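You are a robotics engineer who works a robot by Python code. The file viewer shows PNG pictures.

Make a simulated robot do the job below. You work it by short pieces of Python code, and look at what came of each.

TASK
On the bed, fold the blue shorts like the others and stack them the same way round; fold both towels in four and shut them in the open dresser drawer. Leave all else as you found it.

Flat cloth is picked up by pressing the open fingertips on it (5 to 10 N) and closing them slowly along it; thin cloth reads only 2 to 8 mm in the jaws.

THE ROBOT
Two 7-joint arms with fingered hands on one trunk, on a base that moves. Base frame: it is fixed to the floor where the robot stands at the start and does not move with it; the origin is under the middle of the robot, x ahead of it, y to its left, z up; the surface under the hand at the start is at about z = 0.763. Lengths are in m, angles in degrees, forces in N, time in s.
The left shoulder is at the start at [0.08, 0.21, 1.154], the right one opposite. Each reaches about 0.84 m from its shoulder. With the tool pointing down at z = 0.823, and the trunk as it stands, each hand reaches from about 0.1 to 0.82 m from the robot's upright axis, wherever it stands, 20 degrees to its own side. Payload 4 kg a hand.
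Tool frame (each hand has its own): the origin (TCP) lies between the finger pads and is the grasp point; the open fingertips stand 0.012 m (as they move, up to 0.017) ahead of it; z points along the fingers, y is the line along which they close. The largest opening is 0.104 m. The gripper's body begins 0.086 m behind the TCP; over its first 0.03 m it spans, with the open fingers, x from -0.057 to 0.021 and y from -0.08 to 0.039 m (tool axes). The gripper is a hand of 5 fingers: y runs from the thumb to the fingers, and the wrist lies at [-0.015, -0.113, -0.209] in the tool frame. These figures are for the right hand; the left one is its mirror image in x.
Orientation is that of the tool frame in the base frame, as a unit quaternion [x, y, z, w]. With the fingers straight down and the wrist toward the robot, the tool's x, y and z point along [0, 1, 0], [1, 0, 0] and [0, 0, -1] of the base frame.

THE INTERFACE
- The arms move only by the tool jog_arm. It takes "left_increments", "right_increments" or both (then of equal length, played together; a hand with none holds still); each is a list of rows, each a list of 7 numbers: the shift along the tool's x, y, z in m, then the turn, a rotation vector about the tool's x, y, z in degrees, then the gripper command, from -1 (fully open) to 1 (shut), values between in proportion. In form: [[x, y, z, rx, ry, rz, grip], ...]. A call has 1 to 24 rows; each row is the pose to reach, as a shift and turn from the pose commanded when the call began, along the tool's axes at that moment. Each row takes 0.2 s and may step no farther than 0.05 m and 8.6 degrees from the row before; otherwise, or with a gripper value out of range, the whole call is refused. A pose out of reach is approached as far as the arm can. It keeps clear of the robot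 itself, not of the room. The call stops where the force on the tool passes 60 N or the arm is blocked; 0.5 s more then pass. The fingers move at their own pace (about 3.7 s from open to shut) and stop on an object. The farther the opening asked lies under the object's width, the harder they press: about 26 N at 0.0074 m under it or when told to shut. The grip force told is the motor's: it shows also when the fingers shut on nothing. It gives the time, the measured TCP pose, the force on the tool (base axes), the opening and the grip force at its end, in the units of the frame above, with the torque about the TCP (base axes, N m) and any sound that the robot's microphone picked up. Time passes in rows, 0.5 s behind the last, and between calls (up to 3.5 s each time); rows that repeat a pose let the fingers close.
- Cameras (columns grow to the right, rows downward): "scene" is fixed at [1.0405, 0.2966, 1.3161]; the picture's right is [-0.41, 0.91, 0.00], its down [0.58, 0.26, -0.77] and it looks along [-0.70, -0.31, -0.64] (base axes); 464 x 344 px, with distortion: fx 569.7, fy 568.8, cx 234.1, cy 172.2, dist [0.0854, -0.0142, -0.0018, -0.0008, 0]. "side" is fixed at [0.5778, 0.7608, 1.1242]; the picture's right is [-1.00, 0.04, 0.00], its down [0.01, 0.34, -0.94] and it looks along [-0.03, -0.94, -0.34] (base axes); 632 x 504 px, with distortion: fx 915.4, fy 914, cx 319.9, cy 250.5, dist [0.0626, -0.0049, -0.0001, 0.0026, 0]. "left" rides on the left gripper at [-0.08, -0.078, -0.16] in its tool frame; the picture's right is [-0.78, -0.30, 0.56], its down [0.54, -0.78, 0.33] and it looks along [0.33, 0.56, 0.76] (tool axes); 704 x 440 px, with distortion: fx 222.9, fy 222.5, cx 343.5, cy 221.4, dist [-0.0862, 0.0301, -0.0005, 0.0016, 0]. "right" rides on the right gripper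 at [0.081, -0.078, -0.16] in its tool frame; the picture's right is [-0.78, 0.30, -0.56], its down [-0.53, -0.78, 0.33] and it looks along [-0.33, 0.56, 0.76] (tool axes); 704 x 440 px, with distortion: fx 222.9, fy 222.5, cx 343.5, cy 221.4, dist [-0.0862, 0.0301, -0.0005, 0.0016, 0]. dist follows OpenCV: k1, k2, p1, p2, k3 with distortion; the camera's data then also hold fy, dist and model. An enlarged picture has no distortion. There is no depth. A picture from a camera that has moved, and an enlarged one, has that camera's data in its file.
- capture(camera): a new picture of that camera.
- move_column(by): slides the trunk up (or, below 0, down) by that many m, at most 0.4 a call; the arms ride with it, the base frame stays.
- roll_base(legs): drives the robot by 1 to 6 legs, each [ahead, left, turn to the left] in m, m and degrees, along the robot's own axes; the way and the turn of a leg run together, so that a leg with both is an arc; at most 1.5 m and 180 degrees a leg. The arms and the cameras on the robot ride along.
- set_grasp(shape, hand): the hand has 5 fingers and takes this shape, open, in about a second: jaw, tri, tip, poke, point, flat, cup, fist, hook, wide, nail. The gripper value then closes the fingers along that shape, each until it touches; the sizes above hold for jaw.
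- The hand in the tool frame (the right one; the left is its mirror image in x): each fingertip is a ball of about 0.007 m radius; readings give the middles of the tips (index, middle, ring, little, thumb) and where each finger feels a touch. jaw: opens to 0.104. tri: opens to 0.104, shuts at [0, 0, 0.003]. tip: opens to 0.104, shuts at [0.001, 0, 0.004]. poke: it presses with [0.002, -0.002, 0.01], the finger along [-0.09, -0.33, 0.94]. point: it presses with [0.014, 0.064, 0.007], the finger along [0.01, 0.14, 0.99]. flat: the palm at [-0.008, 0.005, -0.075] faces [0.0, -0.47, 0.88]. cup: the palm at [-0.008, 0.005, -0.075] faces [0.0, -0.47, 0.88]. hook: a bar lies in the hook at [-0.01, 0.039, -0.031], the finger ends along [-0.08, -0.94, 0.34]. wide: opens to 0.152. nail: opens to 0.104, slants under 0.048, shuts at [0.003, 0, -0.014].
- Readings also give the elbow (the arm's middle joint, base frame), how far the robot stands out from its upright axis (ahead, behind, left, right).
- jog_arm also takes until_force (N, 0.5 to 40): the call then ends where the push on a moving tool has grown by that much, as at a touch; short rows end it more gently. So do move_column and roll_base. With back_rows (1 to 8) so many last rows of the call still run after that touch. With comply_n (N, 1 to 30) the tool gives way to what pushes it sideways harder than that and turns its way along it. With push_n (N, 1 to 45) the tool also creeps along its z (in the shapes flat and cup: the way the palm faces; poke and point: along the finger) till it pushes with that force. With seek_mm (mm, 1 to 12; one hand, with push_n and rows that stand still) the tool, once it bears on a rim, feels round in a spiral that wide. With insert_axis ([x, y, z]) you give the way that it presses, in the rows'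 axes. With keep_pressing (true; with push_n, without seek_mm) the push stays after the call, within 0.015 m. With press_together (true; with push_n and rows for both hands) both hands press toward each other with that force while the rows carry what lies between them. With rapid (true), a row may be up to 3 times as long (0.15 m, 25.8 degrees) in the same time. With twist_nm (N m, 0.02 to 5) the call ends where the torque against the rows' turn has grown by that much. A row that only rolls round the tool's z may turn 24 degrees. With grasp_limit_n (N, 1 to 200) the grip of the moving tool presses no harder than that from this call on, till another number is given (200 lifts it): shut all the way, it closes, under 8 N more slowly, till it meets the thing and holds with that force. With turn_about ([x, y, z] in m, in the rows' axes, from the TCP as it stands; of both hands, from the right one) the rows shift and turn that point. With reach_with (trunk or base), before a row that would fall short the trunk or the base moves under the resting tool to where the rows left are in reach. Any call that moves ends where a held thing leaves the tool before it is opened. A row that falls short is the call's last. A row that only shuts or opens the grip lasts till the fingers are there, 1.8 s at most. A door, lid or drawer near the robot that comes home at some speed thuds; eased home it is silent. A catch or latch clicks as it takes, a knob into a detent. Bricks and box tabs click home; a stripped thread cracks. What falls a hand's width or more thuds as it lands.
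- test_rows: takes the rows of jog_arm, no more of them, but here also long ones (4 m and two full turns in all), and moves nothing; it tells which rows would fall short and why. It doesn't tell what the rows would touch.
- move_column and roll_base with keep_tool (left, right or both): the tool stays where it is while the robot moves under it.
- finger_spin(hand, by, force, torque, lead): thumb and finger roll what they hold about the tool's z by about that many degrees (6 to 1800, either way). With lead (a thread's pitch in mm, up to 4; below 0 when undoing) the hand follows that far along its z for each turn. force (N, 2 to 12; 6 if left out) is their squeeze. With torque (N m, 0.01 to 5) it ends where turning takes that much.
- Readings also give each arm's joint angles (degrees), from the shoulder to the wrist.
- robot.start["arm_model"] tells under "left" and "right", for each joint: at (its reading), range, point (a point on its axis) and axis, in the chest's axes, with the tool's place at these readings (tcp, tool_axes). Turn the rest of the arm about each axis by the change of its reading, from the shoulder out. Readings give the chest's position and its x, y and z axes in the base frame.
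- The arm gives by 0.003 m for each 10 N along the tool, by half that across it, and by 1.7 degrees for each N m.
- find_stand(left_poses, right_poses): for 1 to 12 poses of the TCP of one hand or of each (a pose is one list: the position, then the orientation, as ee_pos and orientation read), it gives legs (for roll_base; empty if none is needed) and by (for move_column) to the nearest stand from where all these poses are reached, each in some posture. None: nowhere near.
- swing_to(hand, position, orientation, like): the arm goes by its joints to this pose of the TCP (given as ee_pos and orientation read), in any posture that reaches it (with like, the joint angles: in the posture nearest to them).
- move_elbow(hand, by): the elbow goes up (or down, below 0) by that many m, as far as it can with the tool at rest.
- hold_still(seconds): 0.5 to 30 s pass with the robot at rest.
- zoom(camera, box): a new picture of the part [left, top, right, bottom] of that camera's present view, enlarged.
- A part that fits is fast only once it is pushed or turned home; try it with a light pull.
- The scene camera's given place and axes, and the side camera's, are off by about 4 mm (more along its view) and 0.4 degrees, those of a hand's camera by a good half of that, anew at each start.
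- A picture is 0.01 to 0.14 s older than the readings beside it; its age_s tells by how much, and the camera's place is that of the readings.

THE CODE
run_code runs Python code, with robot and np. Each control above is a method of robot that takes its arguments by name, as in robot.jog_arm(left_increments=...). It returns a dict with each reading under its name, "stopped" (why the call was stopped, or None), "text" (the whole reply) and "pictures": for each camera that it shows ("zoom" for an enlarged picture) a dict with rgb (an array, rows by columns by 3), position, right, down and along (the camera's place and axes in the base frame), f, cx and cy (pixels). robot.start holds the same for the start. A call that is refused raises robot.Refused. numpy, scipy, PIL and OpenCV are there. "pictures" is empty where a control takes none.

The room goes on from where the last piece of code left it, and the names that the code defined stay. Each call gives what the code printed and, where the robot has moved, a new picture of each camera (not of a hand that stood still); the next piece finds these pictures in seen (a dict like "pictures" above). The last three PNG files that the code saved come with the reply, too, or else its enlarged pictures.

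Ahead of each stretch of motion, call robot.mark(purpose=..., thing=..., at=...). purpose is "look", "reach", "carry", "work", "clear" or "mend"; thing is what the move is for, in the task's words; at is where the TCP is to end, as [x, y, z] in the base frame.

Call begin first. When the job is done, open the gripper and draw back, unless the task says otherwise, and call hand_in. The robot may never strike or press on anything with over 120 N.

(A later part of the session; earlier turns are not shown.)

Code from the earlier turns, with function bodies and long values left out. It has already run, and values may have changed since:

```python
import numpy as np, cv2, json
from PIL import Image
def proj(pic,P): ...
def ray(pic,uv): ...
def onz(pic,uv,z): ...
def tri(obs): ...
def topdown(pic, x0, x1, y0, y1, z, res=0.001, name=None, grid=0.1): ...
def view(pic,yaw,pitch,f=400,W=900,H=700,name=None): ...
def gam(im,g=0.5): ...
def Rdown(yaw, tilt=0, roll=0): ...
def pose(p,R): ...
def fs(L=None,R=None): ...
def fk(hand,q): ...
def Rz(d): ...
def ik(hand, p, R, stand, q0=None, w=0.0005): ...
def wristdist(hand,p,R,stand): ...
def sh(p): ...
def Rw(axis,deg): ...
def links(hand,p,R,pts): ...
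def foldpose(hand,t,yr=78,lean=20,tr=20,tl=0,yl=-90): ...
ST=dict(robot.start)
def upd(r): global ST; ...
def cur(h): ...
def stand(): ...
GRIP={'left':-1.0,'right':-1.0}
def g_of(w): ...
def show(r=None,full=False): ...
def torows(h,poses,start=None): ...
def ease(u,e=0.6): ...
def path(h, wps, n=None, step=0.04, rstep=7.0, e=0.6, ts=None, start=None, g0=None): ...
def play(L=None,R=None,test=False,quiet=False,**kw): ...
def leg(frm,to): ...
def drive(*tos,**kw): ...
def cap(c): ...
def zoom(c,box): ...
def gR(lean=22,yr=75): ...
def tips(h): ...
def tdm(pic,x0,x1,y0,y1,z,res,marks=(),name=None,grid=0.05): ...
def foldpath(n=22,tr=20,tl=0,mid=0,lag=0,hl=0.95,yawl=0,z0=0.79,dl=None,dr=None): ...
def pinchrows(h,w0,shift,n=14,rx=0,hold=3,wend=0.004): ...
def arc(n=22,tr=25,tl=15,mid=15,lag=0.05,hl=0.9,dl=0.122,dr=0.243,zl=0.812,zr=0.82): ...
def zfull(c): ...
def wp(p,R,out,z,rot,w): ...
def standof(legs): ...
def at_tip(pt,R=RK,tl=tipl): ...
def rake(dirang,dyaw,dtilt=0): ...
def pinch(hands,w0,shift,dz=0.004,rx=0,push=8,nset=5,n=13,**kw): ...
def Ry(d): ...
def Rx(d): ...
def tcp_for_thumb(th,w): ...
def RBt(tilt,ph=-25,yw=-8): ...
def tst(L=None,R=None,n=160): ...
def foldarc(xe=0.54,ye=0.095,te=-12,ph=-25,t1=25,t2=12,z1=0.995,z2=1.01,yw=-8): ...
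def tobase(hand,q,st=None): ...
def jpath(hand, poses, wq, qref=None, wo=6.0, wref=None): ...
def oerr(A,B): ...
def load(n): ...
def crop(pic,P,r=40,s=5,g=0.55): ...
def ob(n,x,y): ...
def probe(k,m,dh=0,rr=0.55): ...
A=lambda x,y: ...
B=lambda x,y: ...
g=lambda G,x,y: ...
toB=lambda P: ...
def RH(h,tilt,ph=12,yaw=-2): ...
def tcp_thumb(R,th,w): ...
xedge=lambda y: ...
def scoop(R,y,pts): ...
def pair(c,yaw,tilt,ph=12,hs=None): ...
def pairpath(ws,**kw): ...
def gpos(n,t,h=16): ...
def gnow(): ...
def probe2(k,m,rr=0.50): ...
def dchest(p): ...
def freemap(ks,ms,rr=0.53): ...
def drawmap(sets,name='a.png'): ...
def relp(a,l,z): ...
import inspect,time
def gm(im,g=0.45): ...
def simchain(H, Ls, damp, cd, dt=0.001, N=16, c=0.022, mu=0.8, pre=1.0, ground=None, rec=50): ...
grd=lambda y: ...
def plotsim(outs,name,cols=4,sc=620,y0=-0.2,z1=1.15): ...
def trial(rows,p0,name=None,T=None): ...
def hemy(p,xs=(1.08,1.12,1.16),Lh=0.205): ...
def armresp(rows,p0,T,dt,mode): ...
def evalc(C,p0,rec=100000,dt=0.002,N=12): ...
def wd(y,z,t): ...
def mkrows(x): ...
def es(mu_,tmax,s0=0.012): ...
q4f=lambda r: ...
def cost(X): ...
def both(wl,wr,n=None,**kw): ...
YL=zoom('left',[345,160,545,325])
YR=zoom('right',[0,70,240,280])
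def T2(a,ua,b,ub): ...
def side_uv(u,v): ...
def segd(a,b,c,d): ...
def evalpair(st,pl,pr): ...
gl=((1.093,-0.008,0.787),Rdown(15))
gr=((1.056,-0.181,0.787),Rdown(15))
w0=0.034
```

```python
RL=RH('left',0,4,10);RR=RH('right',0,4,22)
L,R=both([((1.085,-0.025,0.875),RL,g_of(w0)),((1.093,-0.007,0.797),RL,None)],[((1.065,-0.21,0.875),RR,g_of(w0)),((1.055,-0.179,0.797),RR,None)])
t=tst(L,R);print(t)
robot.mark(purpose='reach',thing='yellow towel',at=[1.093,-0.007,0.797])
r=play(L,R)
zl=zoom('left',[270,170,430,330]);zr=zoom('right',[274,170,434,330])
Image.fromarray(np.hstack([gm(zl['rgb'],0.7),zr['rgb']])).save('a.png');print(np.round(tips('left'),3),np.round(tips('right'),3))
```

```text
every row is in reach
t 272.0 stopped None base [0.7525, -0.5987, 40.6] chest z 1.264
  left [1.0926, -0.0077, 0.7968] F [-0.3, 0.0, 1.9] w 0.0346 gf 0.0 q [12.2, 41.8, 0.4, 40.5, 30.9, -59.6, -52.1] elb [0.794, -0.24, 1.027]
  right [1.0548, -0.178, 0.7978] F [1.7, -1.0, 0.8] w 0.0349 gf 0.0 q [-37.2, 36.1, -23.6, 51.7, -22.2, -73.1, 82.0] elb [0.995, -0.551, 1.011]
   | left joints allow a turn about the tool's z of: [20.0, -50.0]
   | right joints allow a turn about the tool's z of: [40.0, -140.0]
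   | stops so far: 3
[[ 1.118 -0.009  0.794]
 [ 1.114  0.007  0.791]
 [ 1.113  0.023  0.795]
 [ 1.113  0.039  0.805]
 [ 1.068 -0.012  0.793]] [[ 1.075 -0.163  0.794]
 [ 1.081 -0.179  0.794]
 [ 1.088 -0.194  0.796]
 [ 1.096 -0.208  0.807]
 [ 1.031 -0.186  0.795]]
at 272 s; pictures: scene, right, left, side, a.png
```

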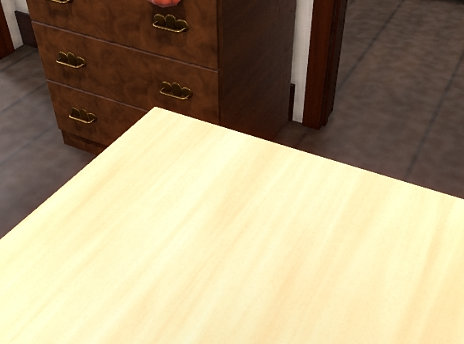

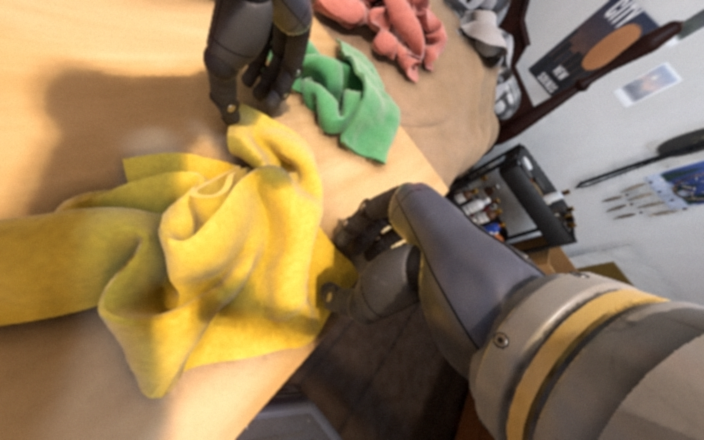

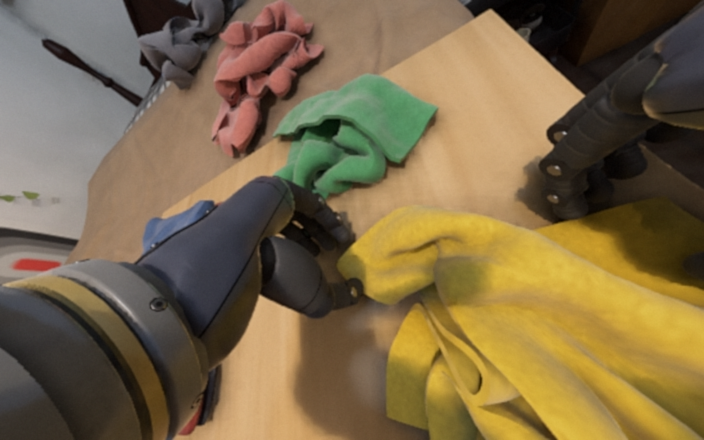

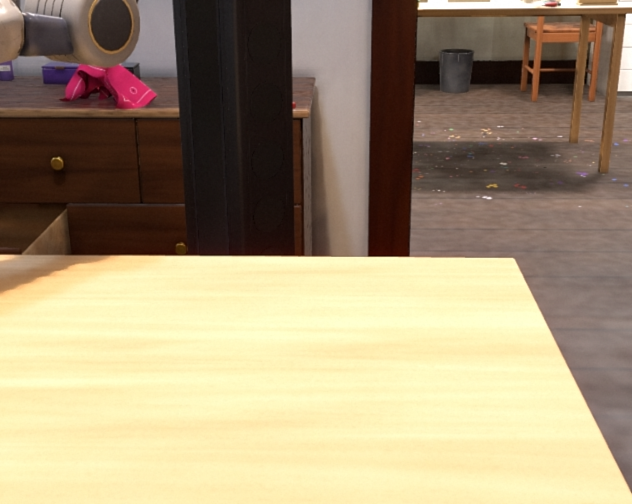

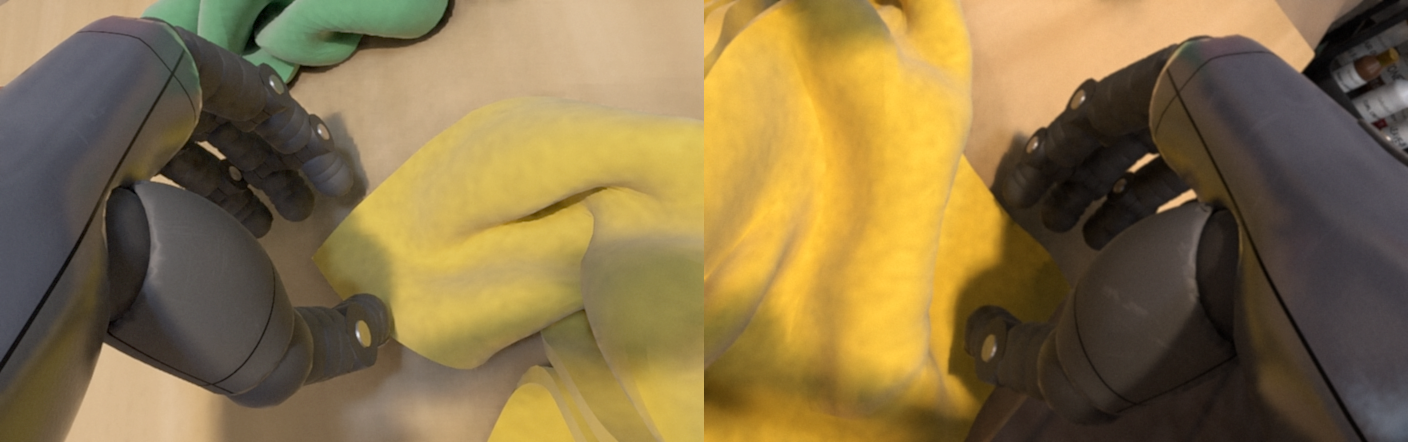

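```python
mk=[tuple(p[:2]) for p in np.vstack([tips('left'),tips('right')])]
Image.fromarray(np.hstack([tdm(seen['left'],0.98,1.16,-0.24,0.06,0.772,0.0005,marks=mk,grid=0.02),tdm(seen['right'],0.98,1.16,-0.24,0.06,0.772,0.0005,marks=mk,grid=0.02)])).save('a.png')
print('Y2',tri([(zl,(314,258)),(YL,(343,30)),(YR,(1267-704,197))]),'Y1',tri([(seen['left'],(663,198)),(YL,(551,336)),(YR,(1017-704,407))]))
```

```text
Y2 (array([1.09928053, 0.01605896, 0.7798446 ]), array([0.0029, 0.0038, 0.0012])) Y1 (array([ 1.07210377, -0.20379346,  0.77857328]), array([0.0017, 0.0029, 0.0026]))
at 272 s; pictures: a.png
```

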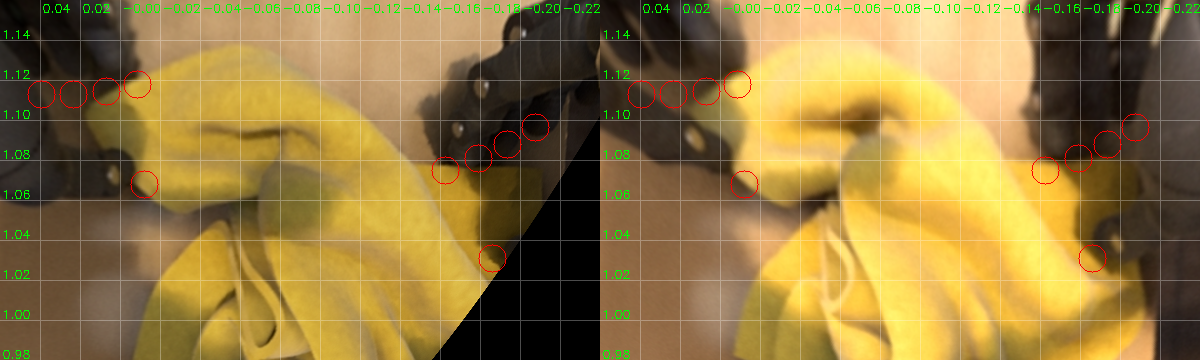

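```python
def pinch2(offs,w0,push=7.5,nset=6,n=9,shift=0.0):
    a={}
    for h,o in offs.items():
        o=cur(h)[1].T@np.array(o)
        rows=[[*(o*min(1,(i+1)/2)),0,0,0,GRIP[h]] for i in range(nset)]
        rows+=[[o[0],o[1]+shift*i/n,o[2],0,0,0,g_of(w0+(0.004-w0)*i/n)] for i in range(1,n+1)]
        rows+=[[o[0],o[1]+shift,o[2],0,0,0,1.0]]*2
        a[h+'_increments']=[[float(x) for x in r] for r in rows]
    r=upd(robot.jog_arm(**a,push_n=push))
    for h in offs: GRIP[h]=1.0
    show(r)
    for h in offs: print(h,r[h+'_fingertips'])
    return r
robot.mark(purpose='reach',thing='yellow towel',at=[1.095,-0.011,0.785])
r=pinch2({'left':(0.002,-0.004,-0.008),'right':(0.002,-0.001,-0.009)},w0)
zl=zoom('left',[270,170,430,330]);zr=zoom('right',[274,170,434,330])
Image.fromarray(np.hstack([gm(zl['rgb'],0.7),zr['rgb']])).save('a.png')
```

```text
t 276.9 stopped None base [0.7525, -0.5987, 40.6] chest z 1.264
  left [1.0965, -0.0109, 0.7864] F [-1.6, 2.4, 8.2] w 0.0054 gf 25.9 q [11.7, 42.1, 0.7, 37.6, 31.6, -56.8, -53.3] elb [0.796, -0.24, 1.028]
  right [1.0574, -0.1798, 0.7864] F [-0.1, -3.1, 8.4] w 0.007 gf 25.8 q [-37.2, 36.0, -23.5, 49.2, -22.7, -70.8, 83.2] elb [0.995, -0.551, 1.011]
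   | left_mean force: [-1.11, 0.3, 7.46]
   | left_touch: [[-0.0076, 0.0121, 0.012], [0.0155, 0.007, 0.0113], -, -, -]
   | right_mean force: [0.41, -0.81, 7.7]
   | right_touch: [[0.0033, 0.0132, 0.0121], -, -, -, -]
   | left joints allow a turn about the tool's z of: [20.0, -50.0]
   | right joints allow a turn about the tool's z of: [40.0, -130.0]
   | stops so far: 3
left [[-0.011, 0.0101, 0.0043], [0.0119, 0.0098, 0.0029], [0.0274, 0.0055, -0.0003], [0.0416, 0.0081, -0.0125], [-0.0045, -0.0061, 0.0012]]
right [[0.0079, 0.0124, 0.0038], [-0.0112, 0.0091, 0.0017], [-0.0273, 0.0062, 0.0002], [-0.0427, 0.0082, -0.0119], [0.0028, -0.0033, 0.0004]]
at 278 s; pictures: scene, right, left, side, a.png
```

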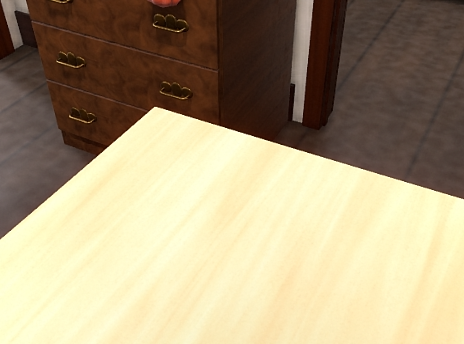

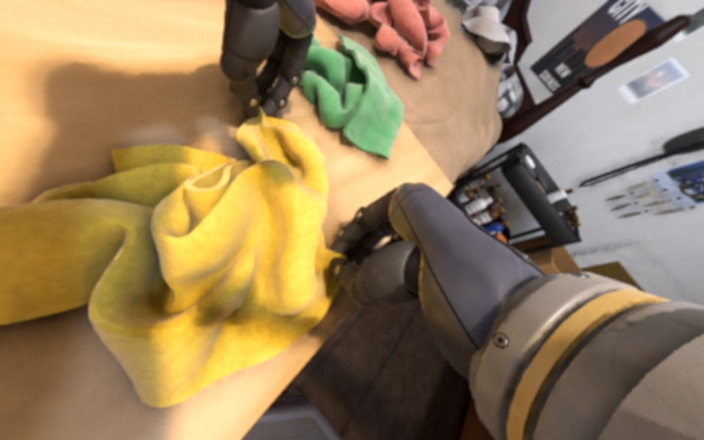

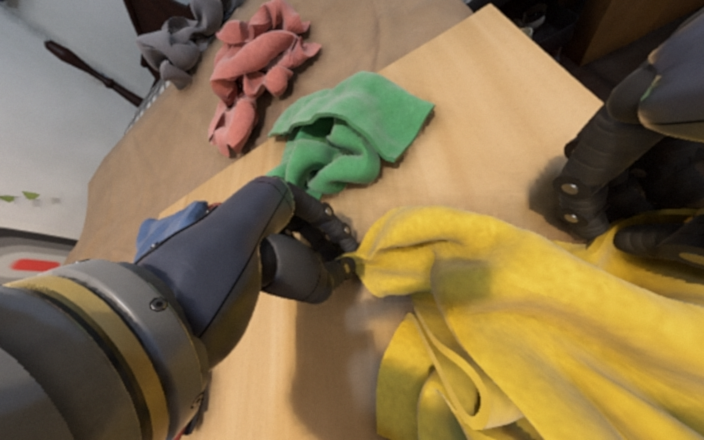

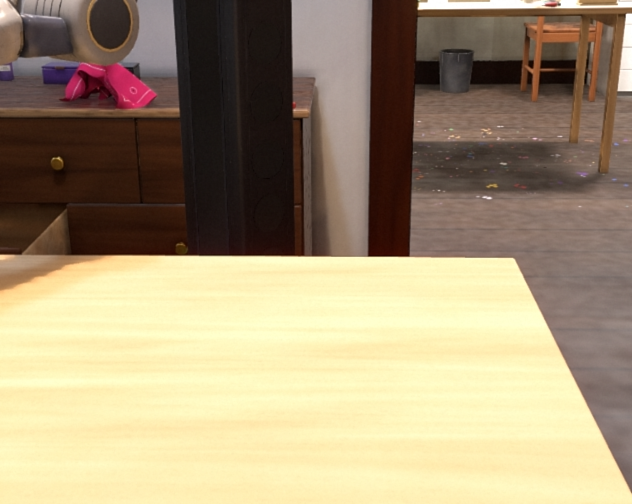

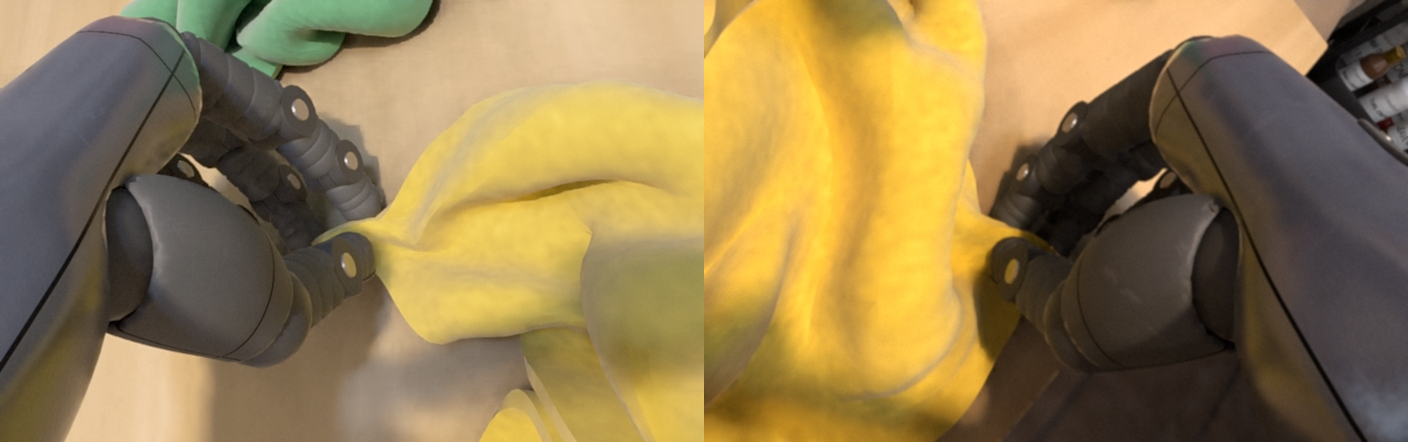

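```python
RL=RH('left',25,6,5);RR=RH('right',25,6,15)
L,R=both([((1.09,-0.005,0.86),RH('left',5,5,9),1.0),((1.05,0.015,1.10),RL,None)],[((1.055,-0.185,0.86),RH('right',5,5,20),1.0),((1.035,-0.195,1.10),RR,None)])
t=tst(L,R,300);print(len(L),t)
if 'every row' in t:
    robot.mark(purpose='carry',thing='yellow towel',at=[1.05,0.015,1.10]);r=play(L,R)
```

```text
10 every row is in reach
t 279.5 stopped stopped in row 6 (left hand): the held thing left the tool; the commanded pose is now the measured one base [0.7525, -0.5987, 40.6] chest z 1.2639
  left [1.0734, 0.0043, 0.9717] F [-1.3, -0.6, 0.2] w 0.0 gf 11.8 q [17.6, 42.2, 5.0, 67.1, 40.8, -81.5, -50.0] elb [0.782, -0.229, 1.029]
  right [1.0479, -0.1891, 0.9722] F [0.7, -1.0, -0.4] w 0.0023 gf 25.7 q [-39.9, 40.0, -26.7, 74.7, -34.4, -98.8, 77.0] elb [0.992, -0.532, 1.023]
   | left joints allow a turn about the tool's z of: [60.0, -80.0]
   | right joints allow a turn about the tool's z of: [100.0, -230.0]
   | stops so far: 3
   | stopped in row 6 (left hand): the held thing left the tool; the commanded pose is now the measured one
at 280 s; pictures: scene, right, left, side
```

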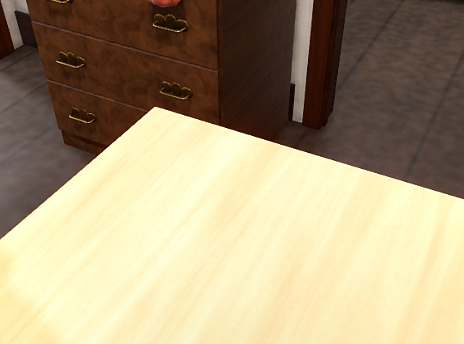

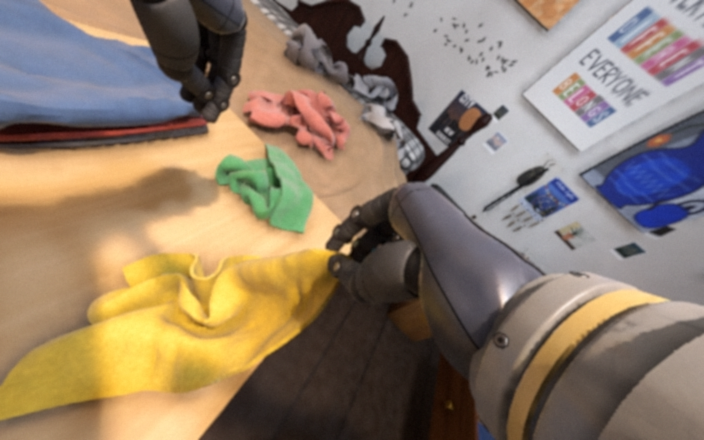

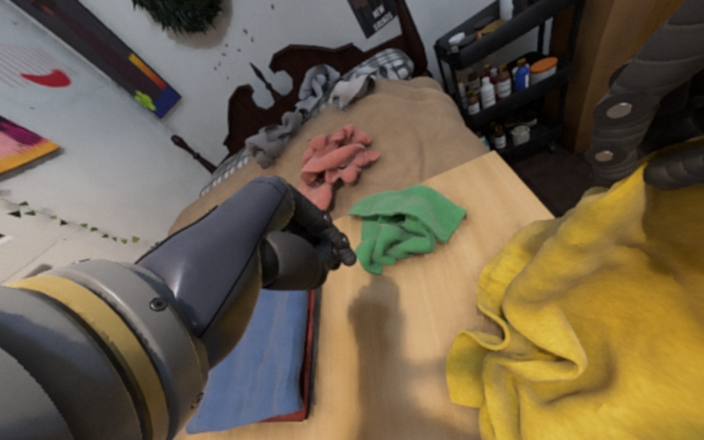

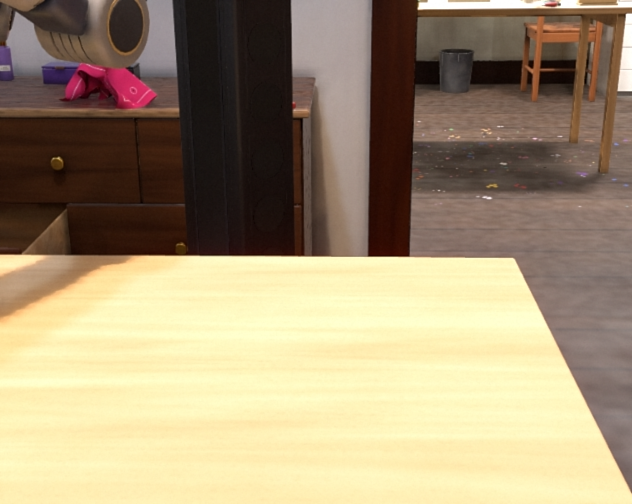

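```python
P280l=cap('left');P280r=cap('right')
zl=zoom('left',[420,120,704,440]);zr=zoom('right',[0,200,380,440])
v=view(P280l,-60,55,f=420,W=800,H=700)
Image.fromarray(np.hstack([gm(zl['rgb'],0.7),zr['rgb']])).save('a.png');Image.fromarray(gm(v['rgb'],0.7)).save('b.png')
Image.fromarray(np.hstack([tdm(P280l,0.8,1.25,-0.26,0.1,0.778,0.0006),tdm(P280r,0.8,1.25,-0.26,0.1,0.778,0.0006)])).save('c.png')
print(P280l['position'],P280r['position'],ST['right_fingertips'],ST['left_fingertips'])
```

```text
[ 0.964  -0.0737  1.1152] [ 0.9169 -0.1615  1.1142] [[0.0106, 0.0121, 0.0057], [-0.0108, 0.0075, 0.0026], [-0.0266, 0.0036, -0.0004], [-0.0431, 0.0056, -0.0121], [0.0046, -0.0007, -0.0004]] [[-0.0055, -0.0009, 0.0002], [0.0114, 0.0022, 0.0022], [0.027, 0.0029, -0.0002], [0.043, 0.0063, -0.0121], [0.0013, 0.016, -0.0075]]
at 280 s; pictures: a.png, b.png, c.png
```

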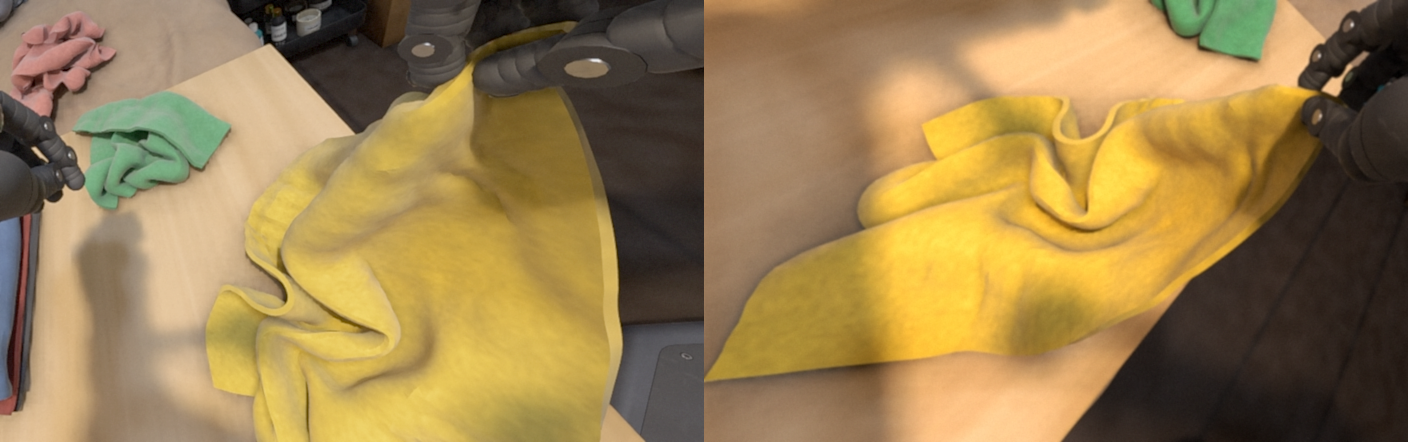

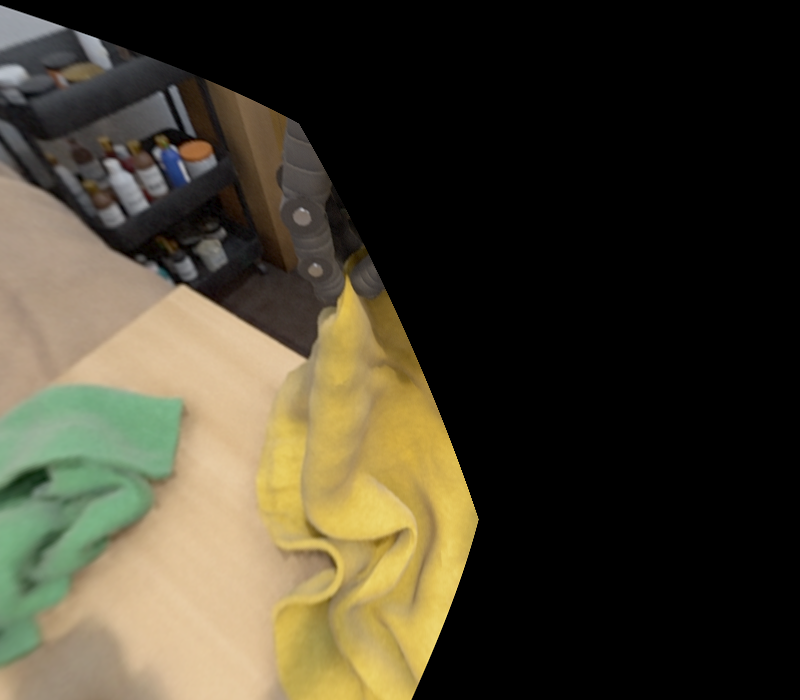

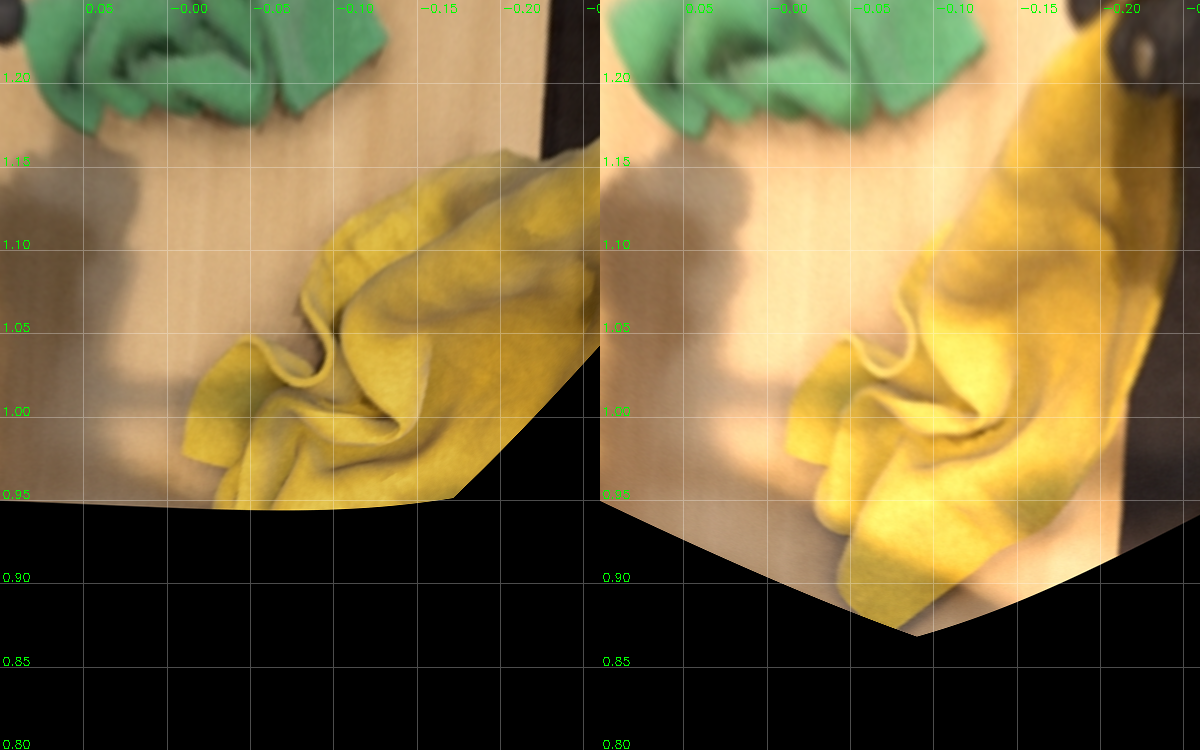

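```python
for uv in [(2,379),(28,325),(70,268),(110,368),(240,352),(330,356)]: print(uv,np.round(onz(zr,uv,0.778),3))
zz=zoom('right',[0,330,110,440]);Image.fromarray(zz['rgb']).save('a.png')
w0=0.04
RLg=Rdown(40)
L=path('left',[((0.99,-0.0,0.89),Rdown(22,5),g_of(w0)),((0.90,-0.06,0.85),Rdown(36),None),((0.885,-0.09,0.815),RLg,None)])
print(len(L),tst(L,None,300))
cr=P280r['position'];print(np.round([np.linalg.norm(p+R_@[-0.08,-0.078,-0.16]-cr) for p,R_,g in L],3))
```

```text
(2, 379) [[ 0.867 -0.069  0.778]]
(28, 325) [[ 0.88  -0.055  0.778]]
(70, 268) [[ 0.9   -0.042  0.778]]
(110, 368) [[ 0.886 -0.095  0.778]]
(240, 352) [[ 0.914 -0.131  0.778]]
(330, 356) [[ 0.934 -0.169  0.778]]
9 every row is in reach
[0.095 0.089 0.087 0.091 0.092 0.097 0.112 0.134 0.15 ]
at 280 s; pictures: scene, side, a.png
```

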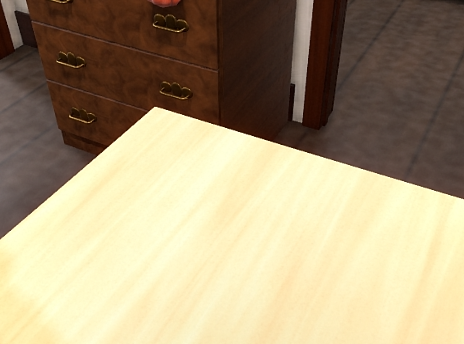

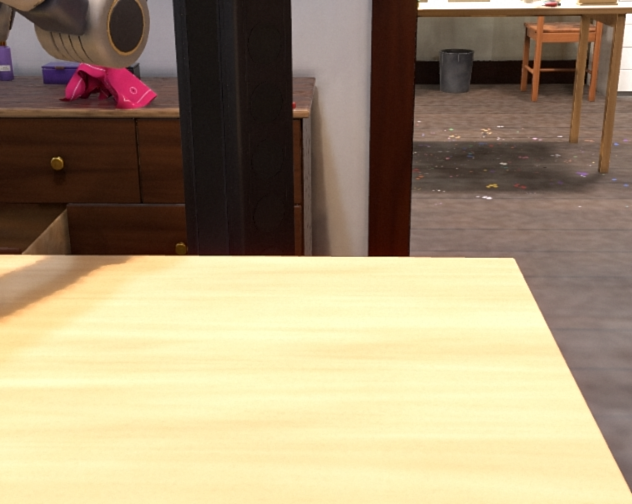

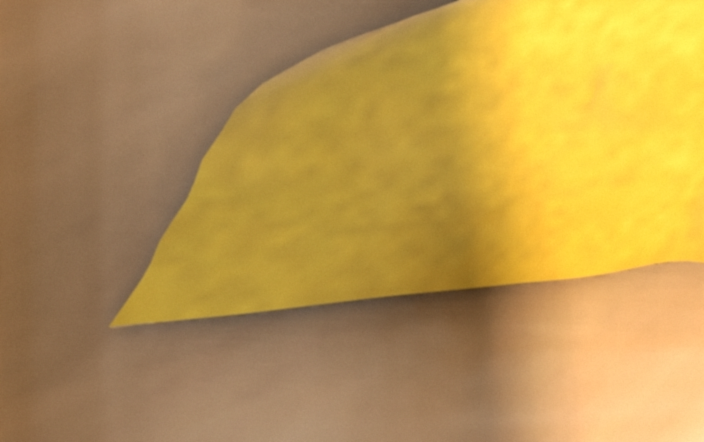

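```python
w0=0.037;RLg=Rdown(37)
L=path('left',[((1.01,0.005,0.89),Rdown(18,5),g_of(w0)),((0.915,-0.055,0.845),Rdown(34),None),((0.899,-0.082,0.803),RLg,None)])
t=tst(L,None,300);print(len(L),t)
robot.mark(purpose='mend',thing='yellow towel',at=[0.899,-0.082,0.803])
r=play(L,None)
p=cap('left');mk=[tuple(x[:2]) for x in tips('left')]
Image.fromarray(np.hstack([tdm(p,0.82,1.0,-0.18,0.02,0.778,0.0004,marks=mk,grid=0.02),tdm(cap('right'),0.82,1.0,-0.18,0.02,0.778,0.0004,marks=mk,grid=0.02)])).save('a.png');print(np.round(tips('left'),3))
```

```text
9 every row is in reach
t 282.6 stopped None base [0.7525, -0.5987, 40.6] chest z 1.2641
  left [0.8983, -0.0826, 0.8035] F [-0.4, -0.4, -0.6] w 0.0364 gf 0.2 q [19.1, -0.9, 5.2, 96.5, 18.2, -62.9, -31.1] elb [0.67, -0.4091, 0.964]
  right [1.0475, -0.189, 0.9725] F [0.8, -0.4, 0.6] w 0.0023 gf 26.4 q [-39.9, 40.1, -26.6, 74.4, -34.3, -98.7, 77.0] elb [0.9921, -0.531, 1.023]
   | left joints allow a turn about the tool's z of: [180.0, -90.0]
   | stops so far: 3
[[ 0.922 -0.072  0.799]
 [ 0.912 -0.058  0.8  ]
 [ 0.903 -0.044  0.804]
 [ 0.895 -0.031  0.816]
 [ 0.877 -0.099  0.8  ]]
at 283 s; pictures: scene, left, side, a.png
```

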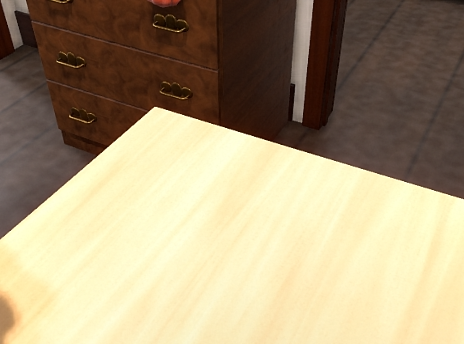

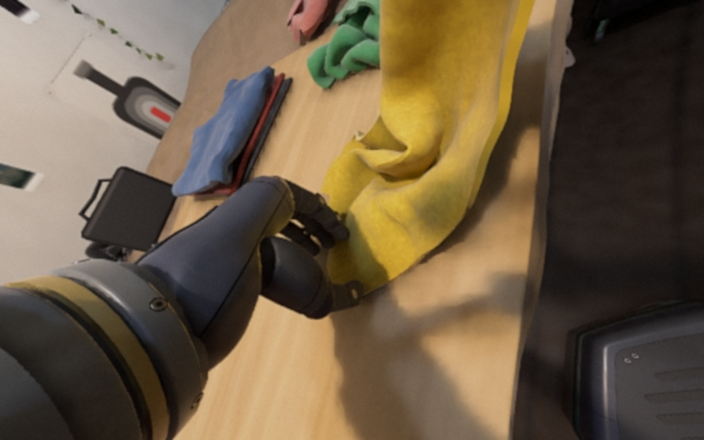

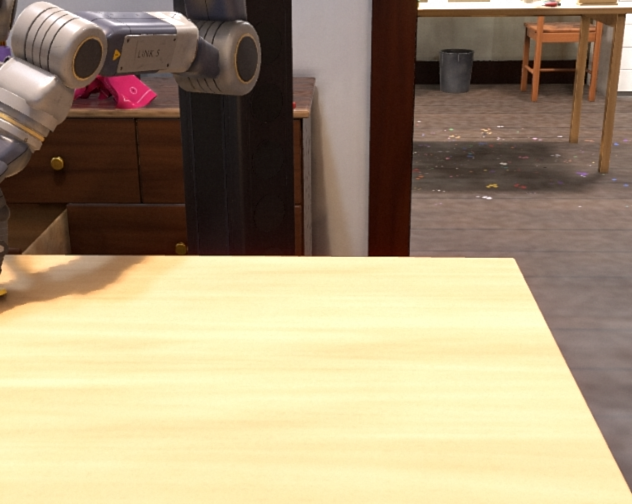

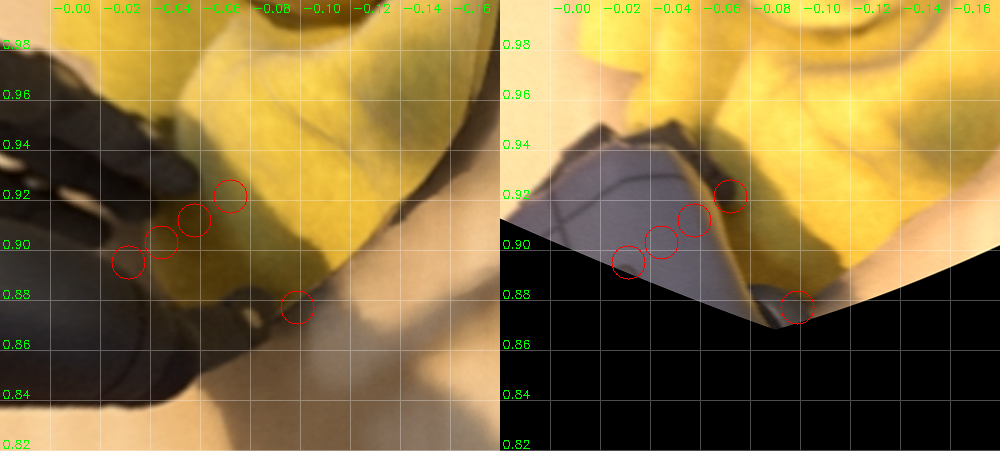

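```python
robot.mark(purpose='mend',thing='yellow towel',at=[0.90,-0.081,0.786])
r=pinch2({'left':(0.002,0.001,-0.014)},w0,nset=5,n=9)
zl=zoom('left',[270,170,430,330]);zr=zoom('right',[290,210,410,310])
Image.fromarray(np.hstack([gm(zl['rgb'],0.7),gm(zr['rgb'],0.8)])).save('a.png')
```

```text
t 285.6 stopped stopped in row 10 (left hand): the held thing left the tool; the commanded pose is now the measured one base [0.7524, -0.5987, 40.6] chest z 1.264
  left [0.9022, -0.0801, 0.7918] F [1.4, 0.1, 1.8] w 0.0162 gf 16.5 q [18.9, -0.9, 5.1, 94.0, 18.9, -59.9, -31.8] elb [0.67, -0.408, 0.964]
  right [1.0474, -0.1891, 0.9726] F [-0.3, -0.2, 0.3] w 0.0023 gf 26.1 q [-40.0, 40.1, -26.6, 74.4, -34.3, -98.7, 77.0] elb [0.9921, -0.531, 1.023]
   | left_mean force: [-0.05, 0.6, 8.46]
   | right_mean force: [-0.38, -0.62, 0.58]
   | left joints allow a turn about the tool's z of: [170.0, -200.0]
   | stops so far: 3
   | stopped in row 10 (left hand): the held thing left the tool; the commanded pose is now the measured one
left [[-0.006, 0.0097, 0.0025], [0.0113, 0.0135, 0.0023], [0.0281, 0.0122, 0.0003], [0.0427, 0.0141, -0.0113], [-0.0011, -0.0021, -0.0025]]
at 286 s; pictures: scene, left, side, a.png
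```

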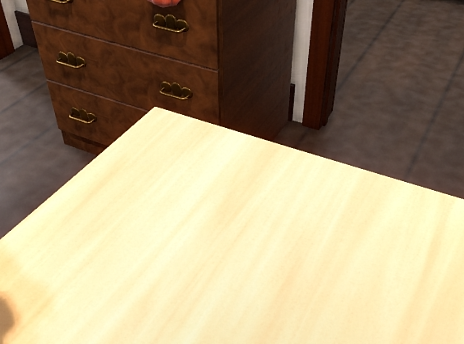

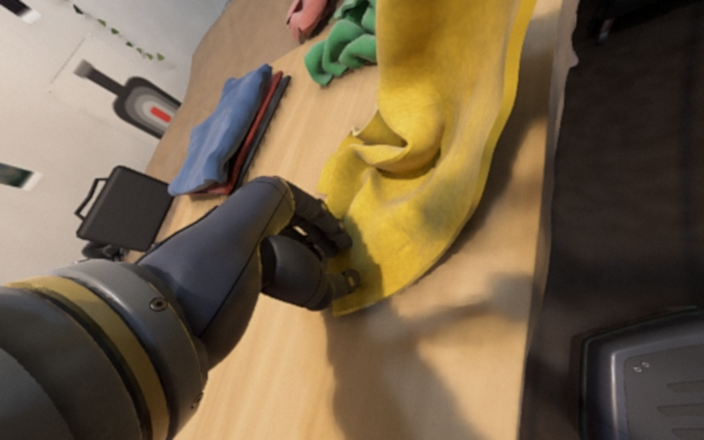

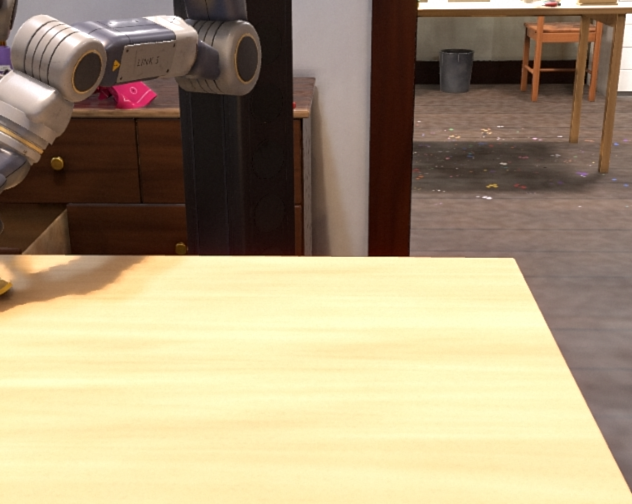

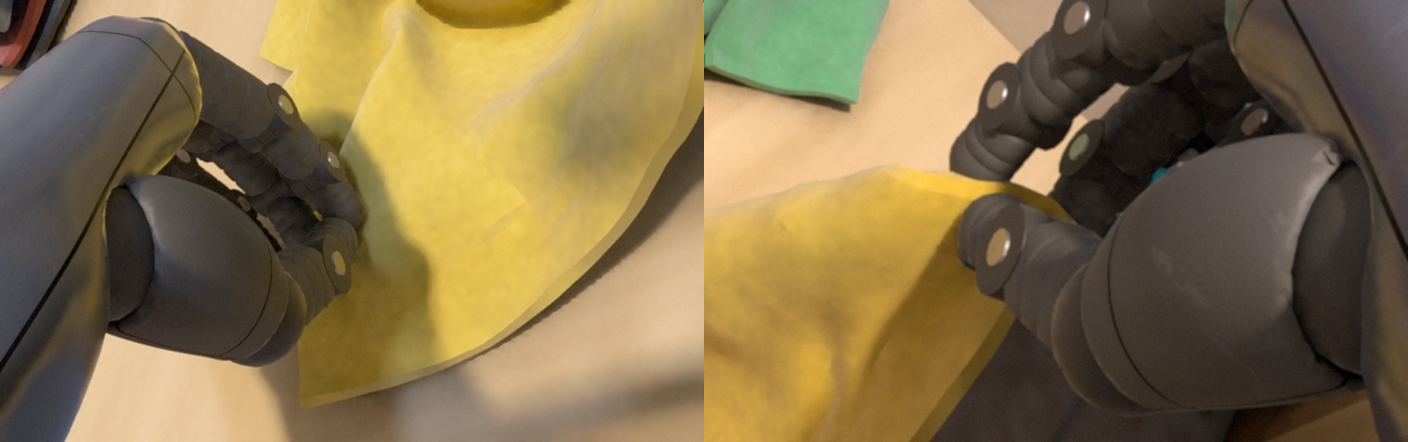

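```python
zs=zoom('side',[0,255,60,310]);pr=cap('right');pl=cap('left')
Image.fromarray(zs['rgb']).save('a.png')
mk=[tuple(x[:2]) for x in tips('left')]
Image.fromarray(np.hstack([tdm(pl,0.82,1.02,-0.2,0.02,0.782,0.0004,marks=mk,grid=0.02),tdm(pr,0.82,1.02,-0.2,0.02,0.782,0.0004,marks=mk,grid=0.02)])).save('b.png');print(np.round(tips('left'),3),zs['rgb'].shape)
```

```text
[[ 0.914 -0.079  0.789]
 [ 0.906 -0.063  0.79 ]
 [ 0.895 -0.05   0.792]
 [ 0.888 -0.038  0.803]
 [ 0.901 -0.082  0.794]] (504, 632, 3)
at 286 s; pictures: a.png, b.png
```

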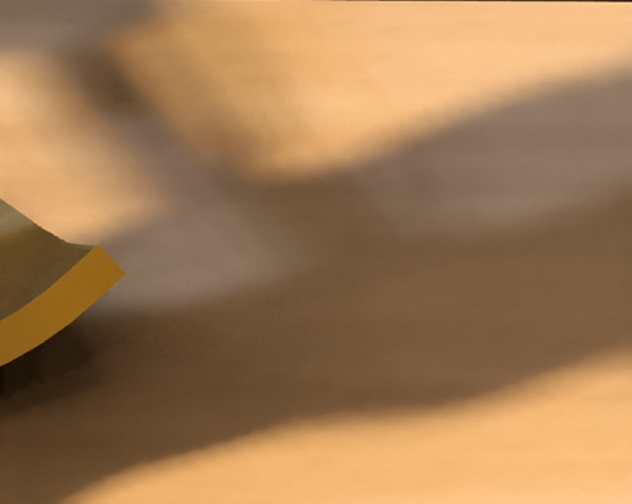

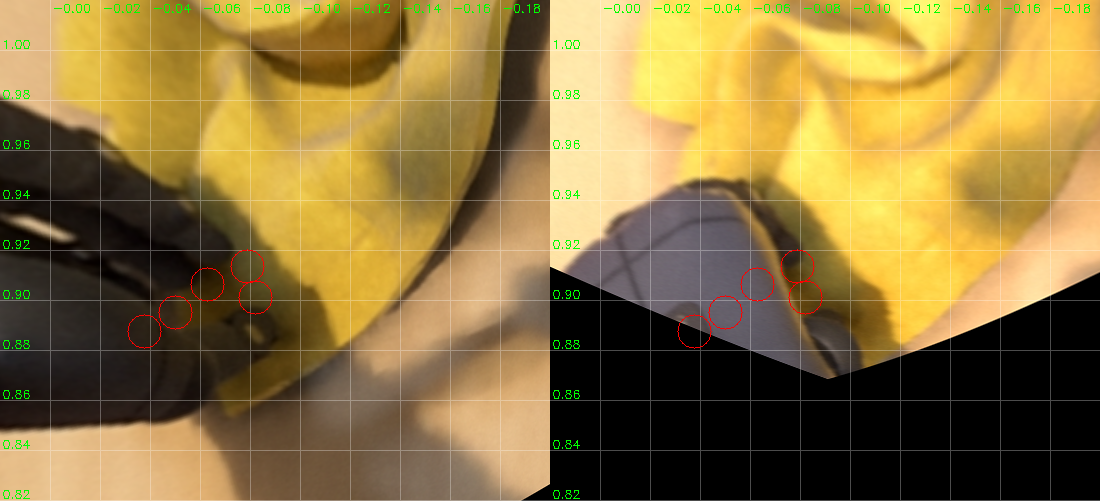

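```python
w0=0.034;RLg=Rdown(28,6)@Ry(5)
e=np.array([0.47,-0.88,0]);nrm=np.array([0.88,0.47,0]);c=np.array([0.857,-0.071,0])+0.03*e+0.016*nrm
L=path('left',[((0.897,-0.084,0.808),None,g_of(0.025)),((c[0],c[1],0.806),RLg,g_of(w0)),((c[0],c[1],0.792),None,None)],n=7,ts=[1,2.2,3])
robot.mark(purpose='mend',thing='yellow towel',at=[float(c[0]),float(c[1]),0.786])
r=play(L,None,quiet=True)
r=upd(robot.jog_arm(left_increments=[[0,0,0.003,0,0,0,g_of(w0)]]*5,push_n=7.5));show(r);print(np.round(tips('left'),3))
zl=zoom('left',[270,170,430,330]);Image.fromarray(gm(zl['rgb'],0.7)).save('a.png')
```

```text
t 290.2 stopped None base [0.7524, -0.5987, 40.6] chest z 1.2639
  left [0.8862, -0.089, 0.7897] F [-3.0, -1.8, 6.1] w 0.0371 gf 2.4 q [20.0, -6.7, 7.6, 96.5, 28.4, -55.1, -50.5] elb [0.656, -0.435, 0.968]
  right [1.0474, -0.1893, 0.9726] F [0.2, 0.1, 0.2] w 0.0023 gf 26.0 q [-39.9, 40.2, -26.6, 74.3, -34.2, -98.6, 77.0] elb [0.9921, -0.531, 1.023]
   | left_mean force: [-1.69, -1.85, 8.19]
   | left_touch: [-, -, -, -, [-0.0042, -0.029, 0.0122]]
   | right_mean force: [0.3, -0.01, 0.11]
   | left joints allow a turn about the tool's z of: [200.0, -220.0]
   | stops so far: 3
[[ 0.911 -0.084  0.789]
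 [ 0.903 -0.068  0.789]
 [ 0.895 -0.053  0.795]
 [ 0.889 -0.039  0.808]
 [ 0.864 -0.101  0.784]]
at 290 s; pictures: scene, left, side, a.png
```

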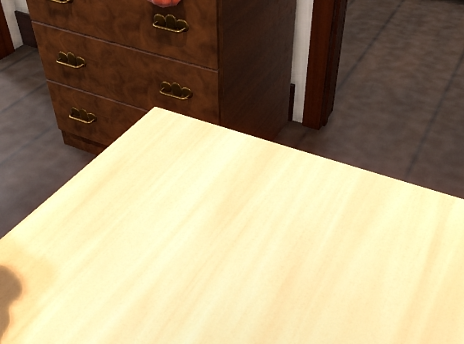

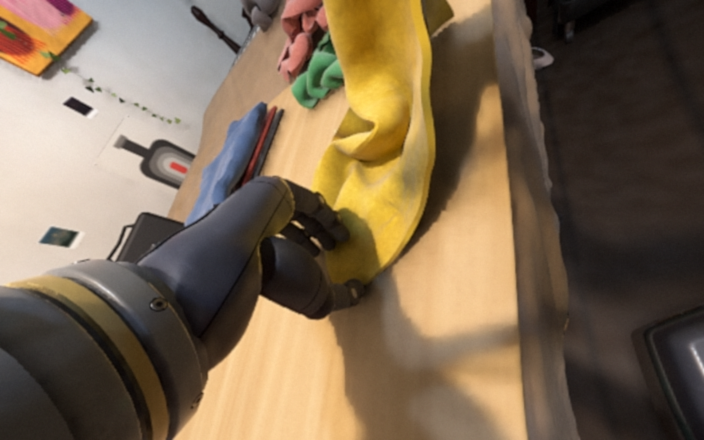

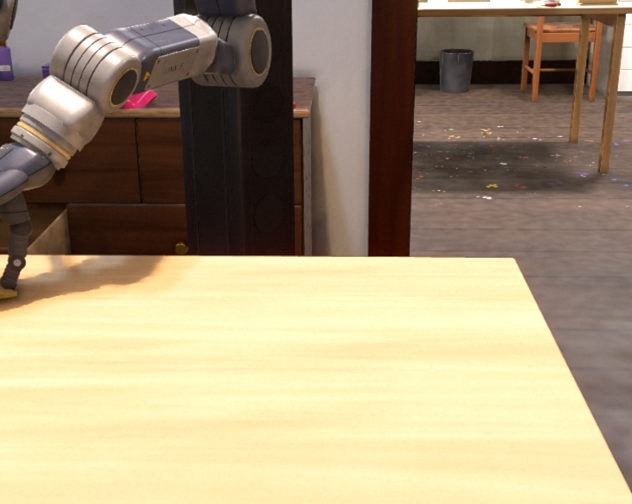

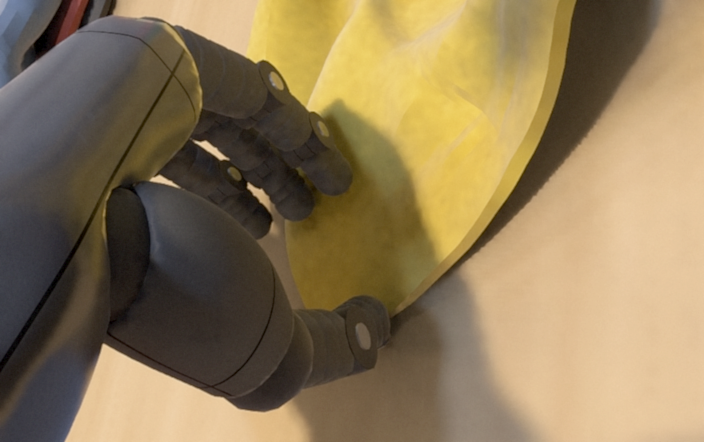

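```python
p,Rc=cur('left');Rn=Rdown(28,3)@Ry(4)
P=[(p+[0,0,-0.001],Rn,g_of(w0)),(p+[0,0,-0.002],Rn,g_of(w0)),(p+[0,0,-0.002],Rn,g_of(w0))]
n=10
P+=[(p+[0,0,-0.002-0.002*i/n],Rn,g_of(w0+(0.004-w0)*i/n)) for i in range(1,n+1)]+[(p+[0,0,-0.004],Rn,1.0)]*2
r=play(P,None,push_n=8);print(ST['left_fingertips'])
zl=zoom('left',[270,170,430,330]);zs=zoom('side',[0,235,90,310]);Image.fromarray(gm(zl['rgb'],0.7)).save('a.png')
```

```text
t 293.9 stopped stopped in row 12 (left hand): the held thing left the tool; the commanded pose is now the measured one base [0.7524, -0.5987, 40.6] chest z 1.2638
  left [0.8892, -0.0878, 0.7877] F [-0.8, -1.1, 2.0] w 0.007 gf 20.8 q [19.9, -4.6, 7.6, 95.2, 27.1, -58.0, -48.4] elb [0.662, -0.426, 0.966]
  right [1.0475, -0.189, 0.9725] F [0.3, 0.0, 0.1] w 0.0023 gf 25.6 q [-39.9, 40.2, -26.6, 74.4, -34.2, -98.7, 77.0] elb [0.9921, -0.531, 1.023]
   | left joints allow a turn about the tool's z of: [180.0, -210.0]
   | stops so far: 3
   | stopped in row 12 (left hand): the held thing left the tool; the commanded pose is now the measured one
[[-0.006, 0.0107, 0.0029], [0.0115, 0.0063, 0.002], [0.0275, 0.0082, 0.0001], [0.0427, 0.01, -0.0123], [0.0002, 0.0014, -0.0024]]
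at 294 s; pictures: scene, left, side, a.png
```

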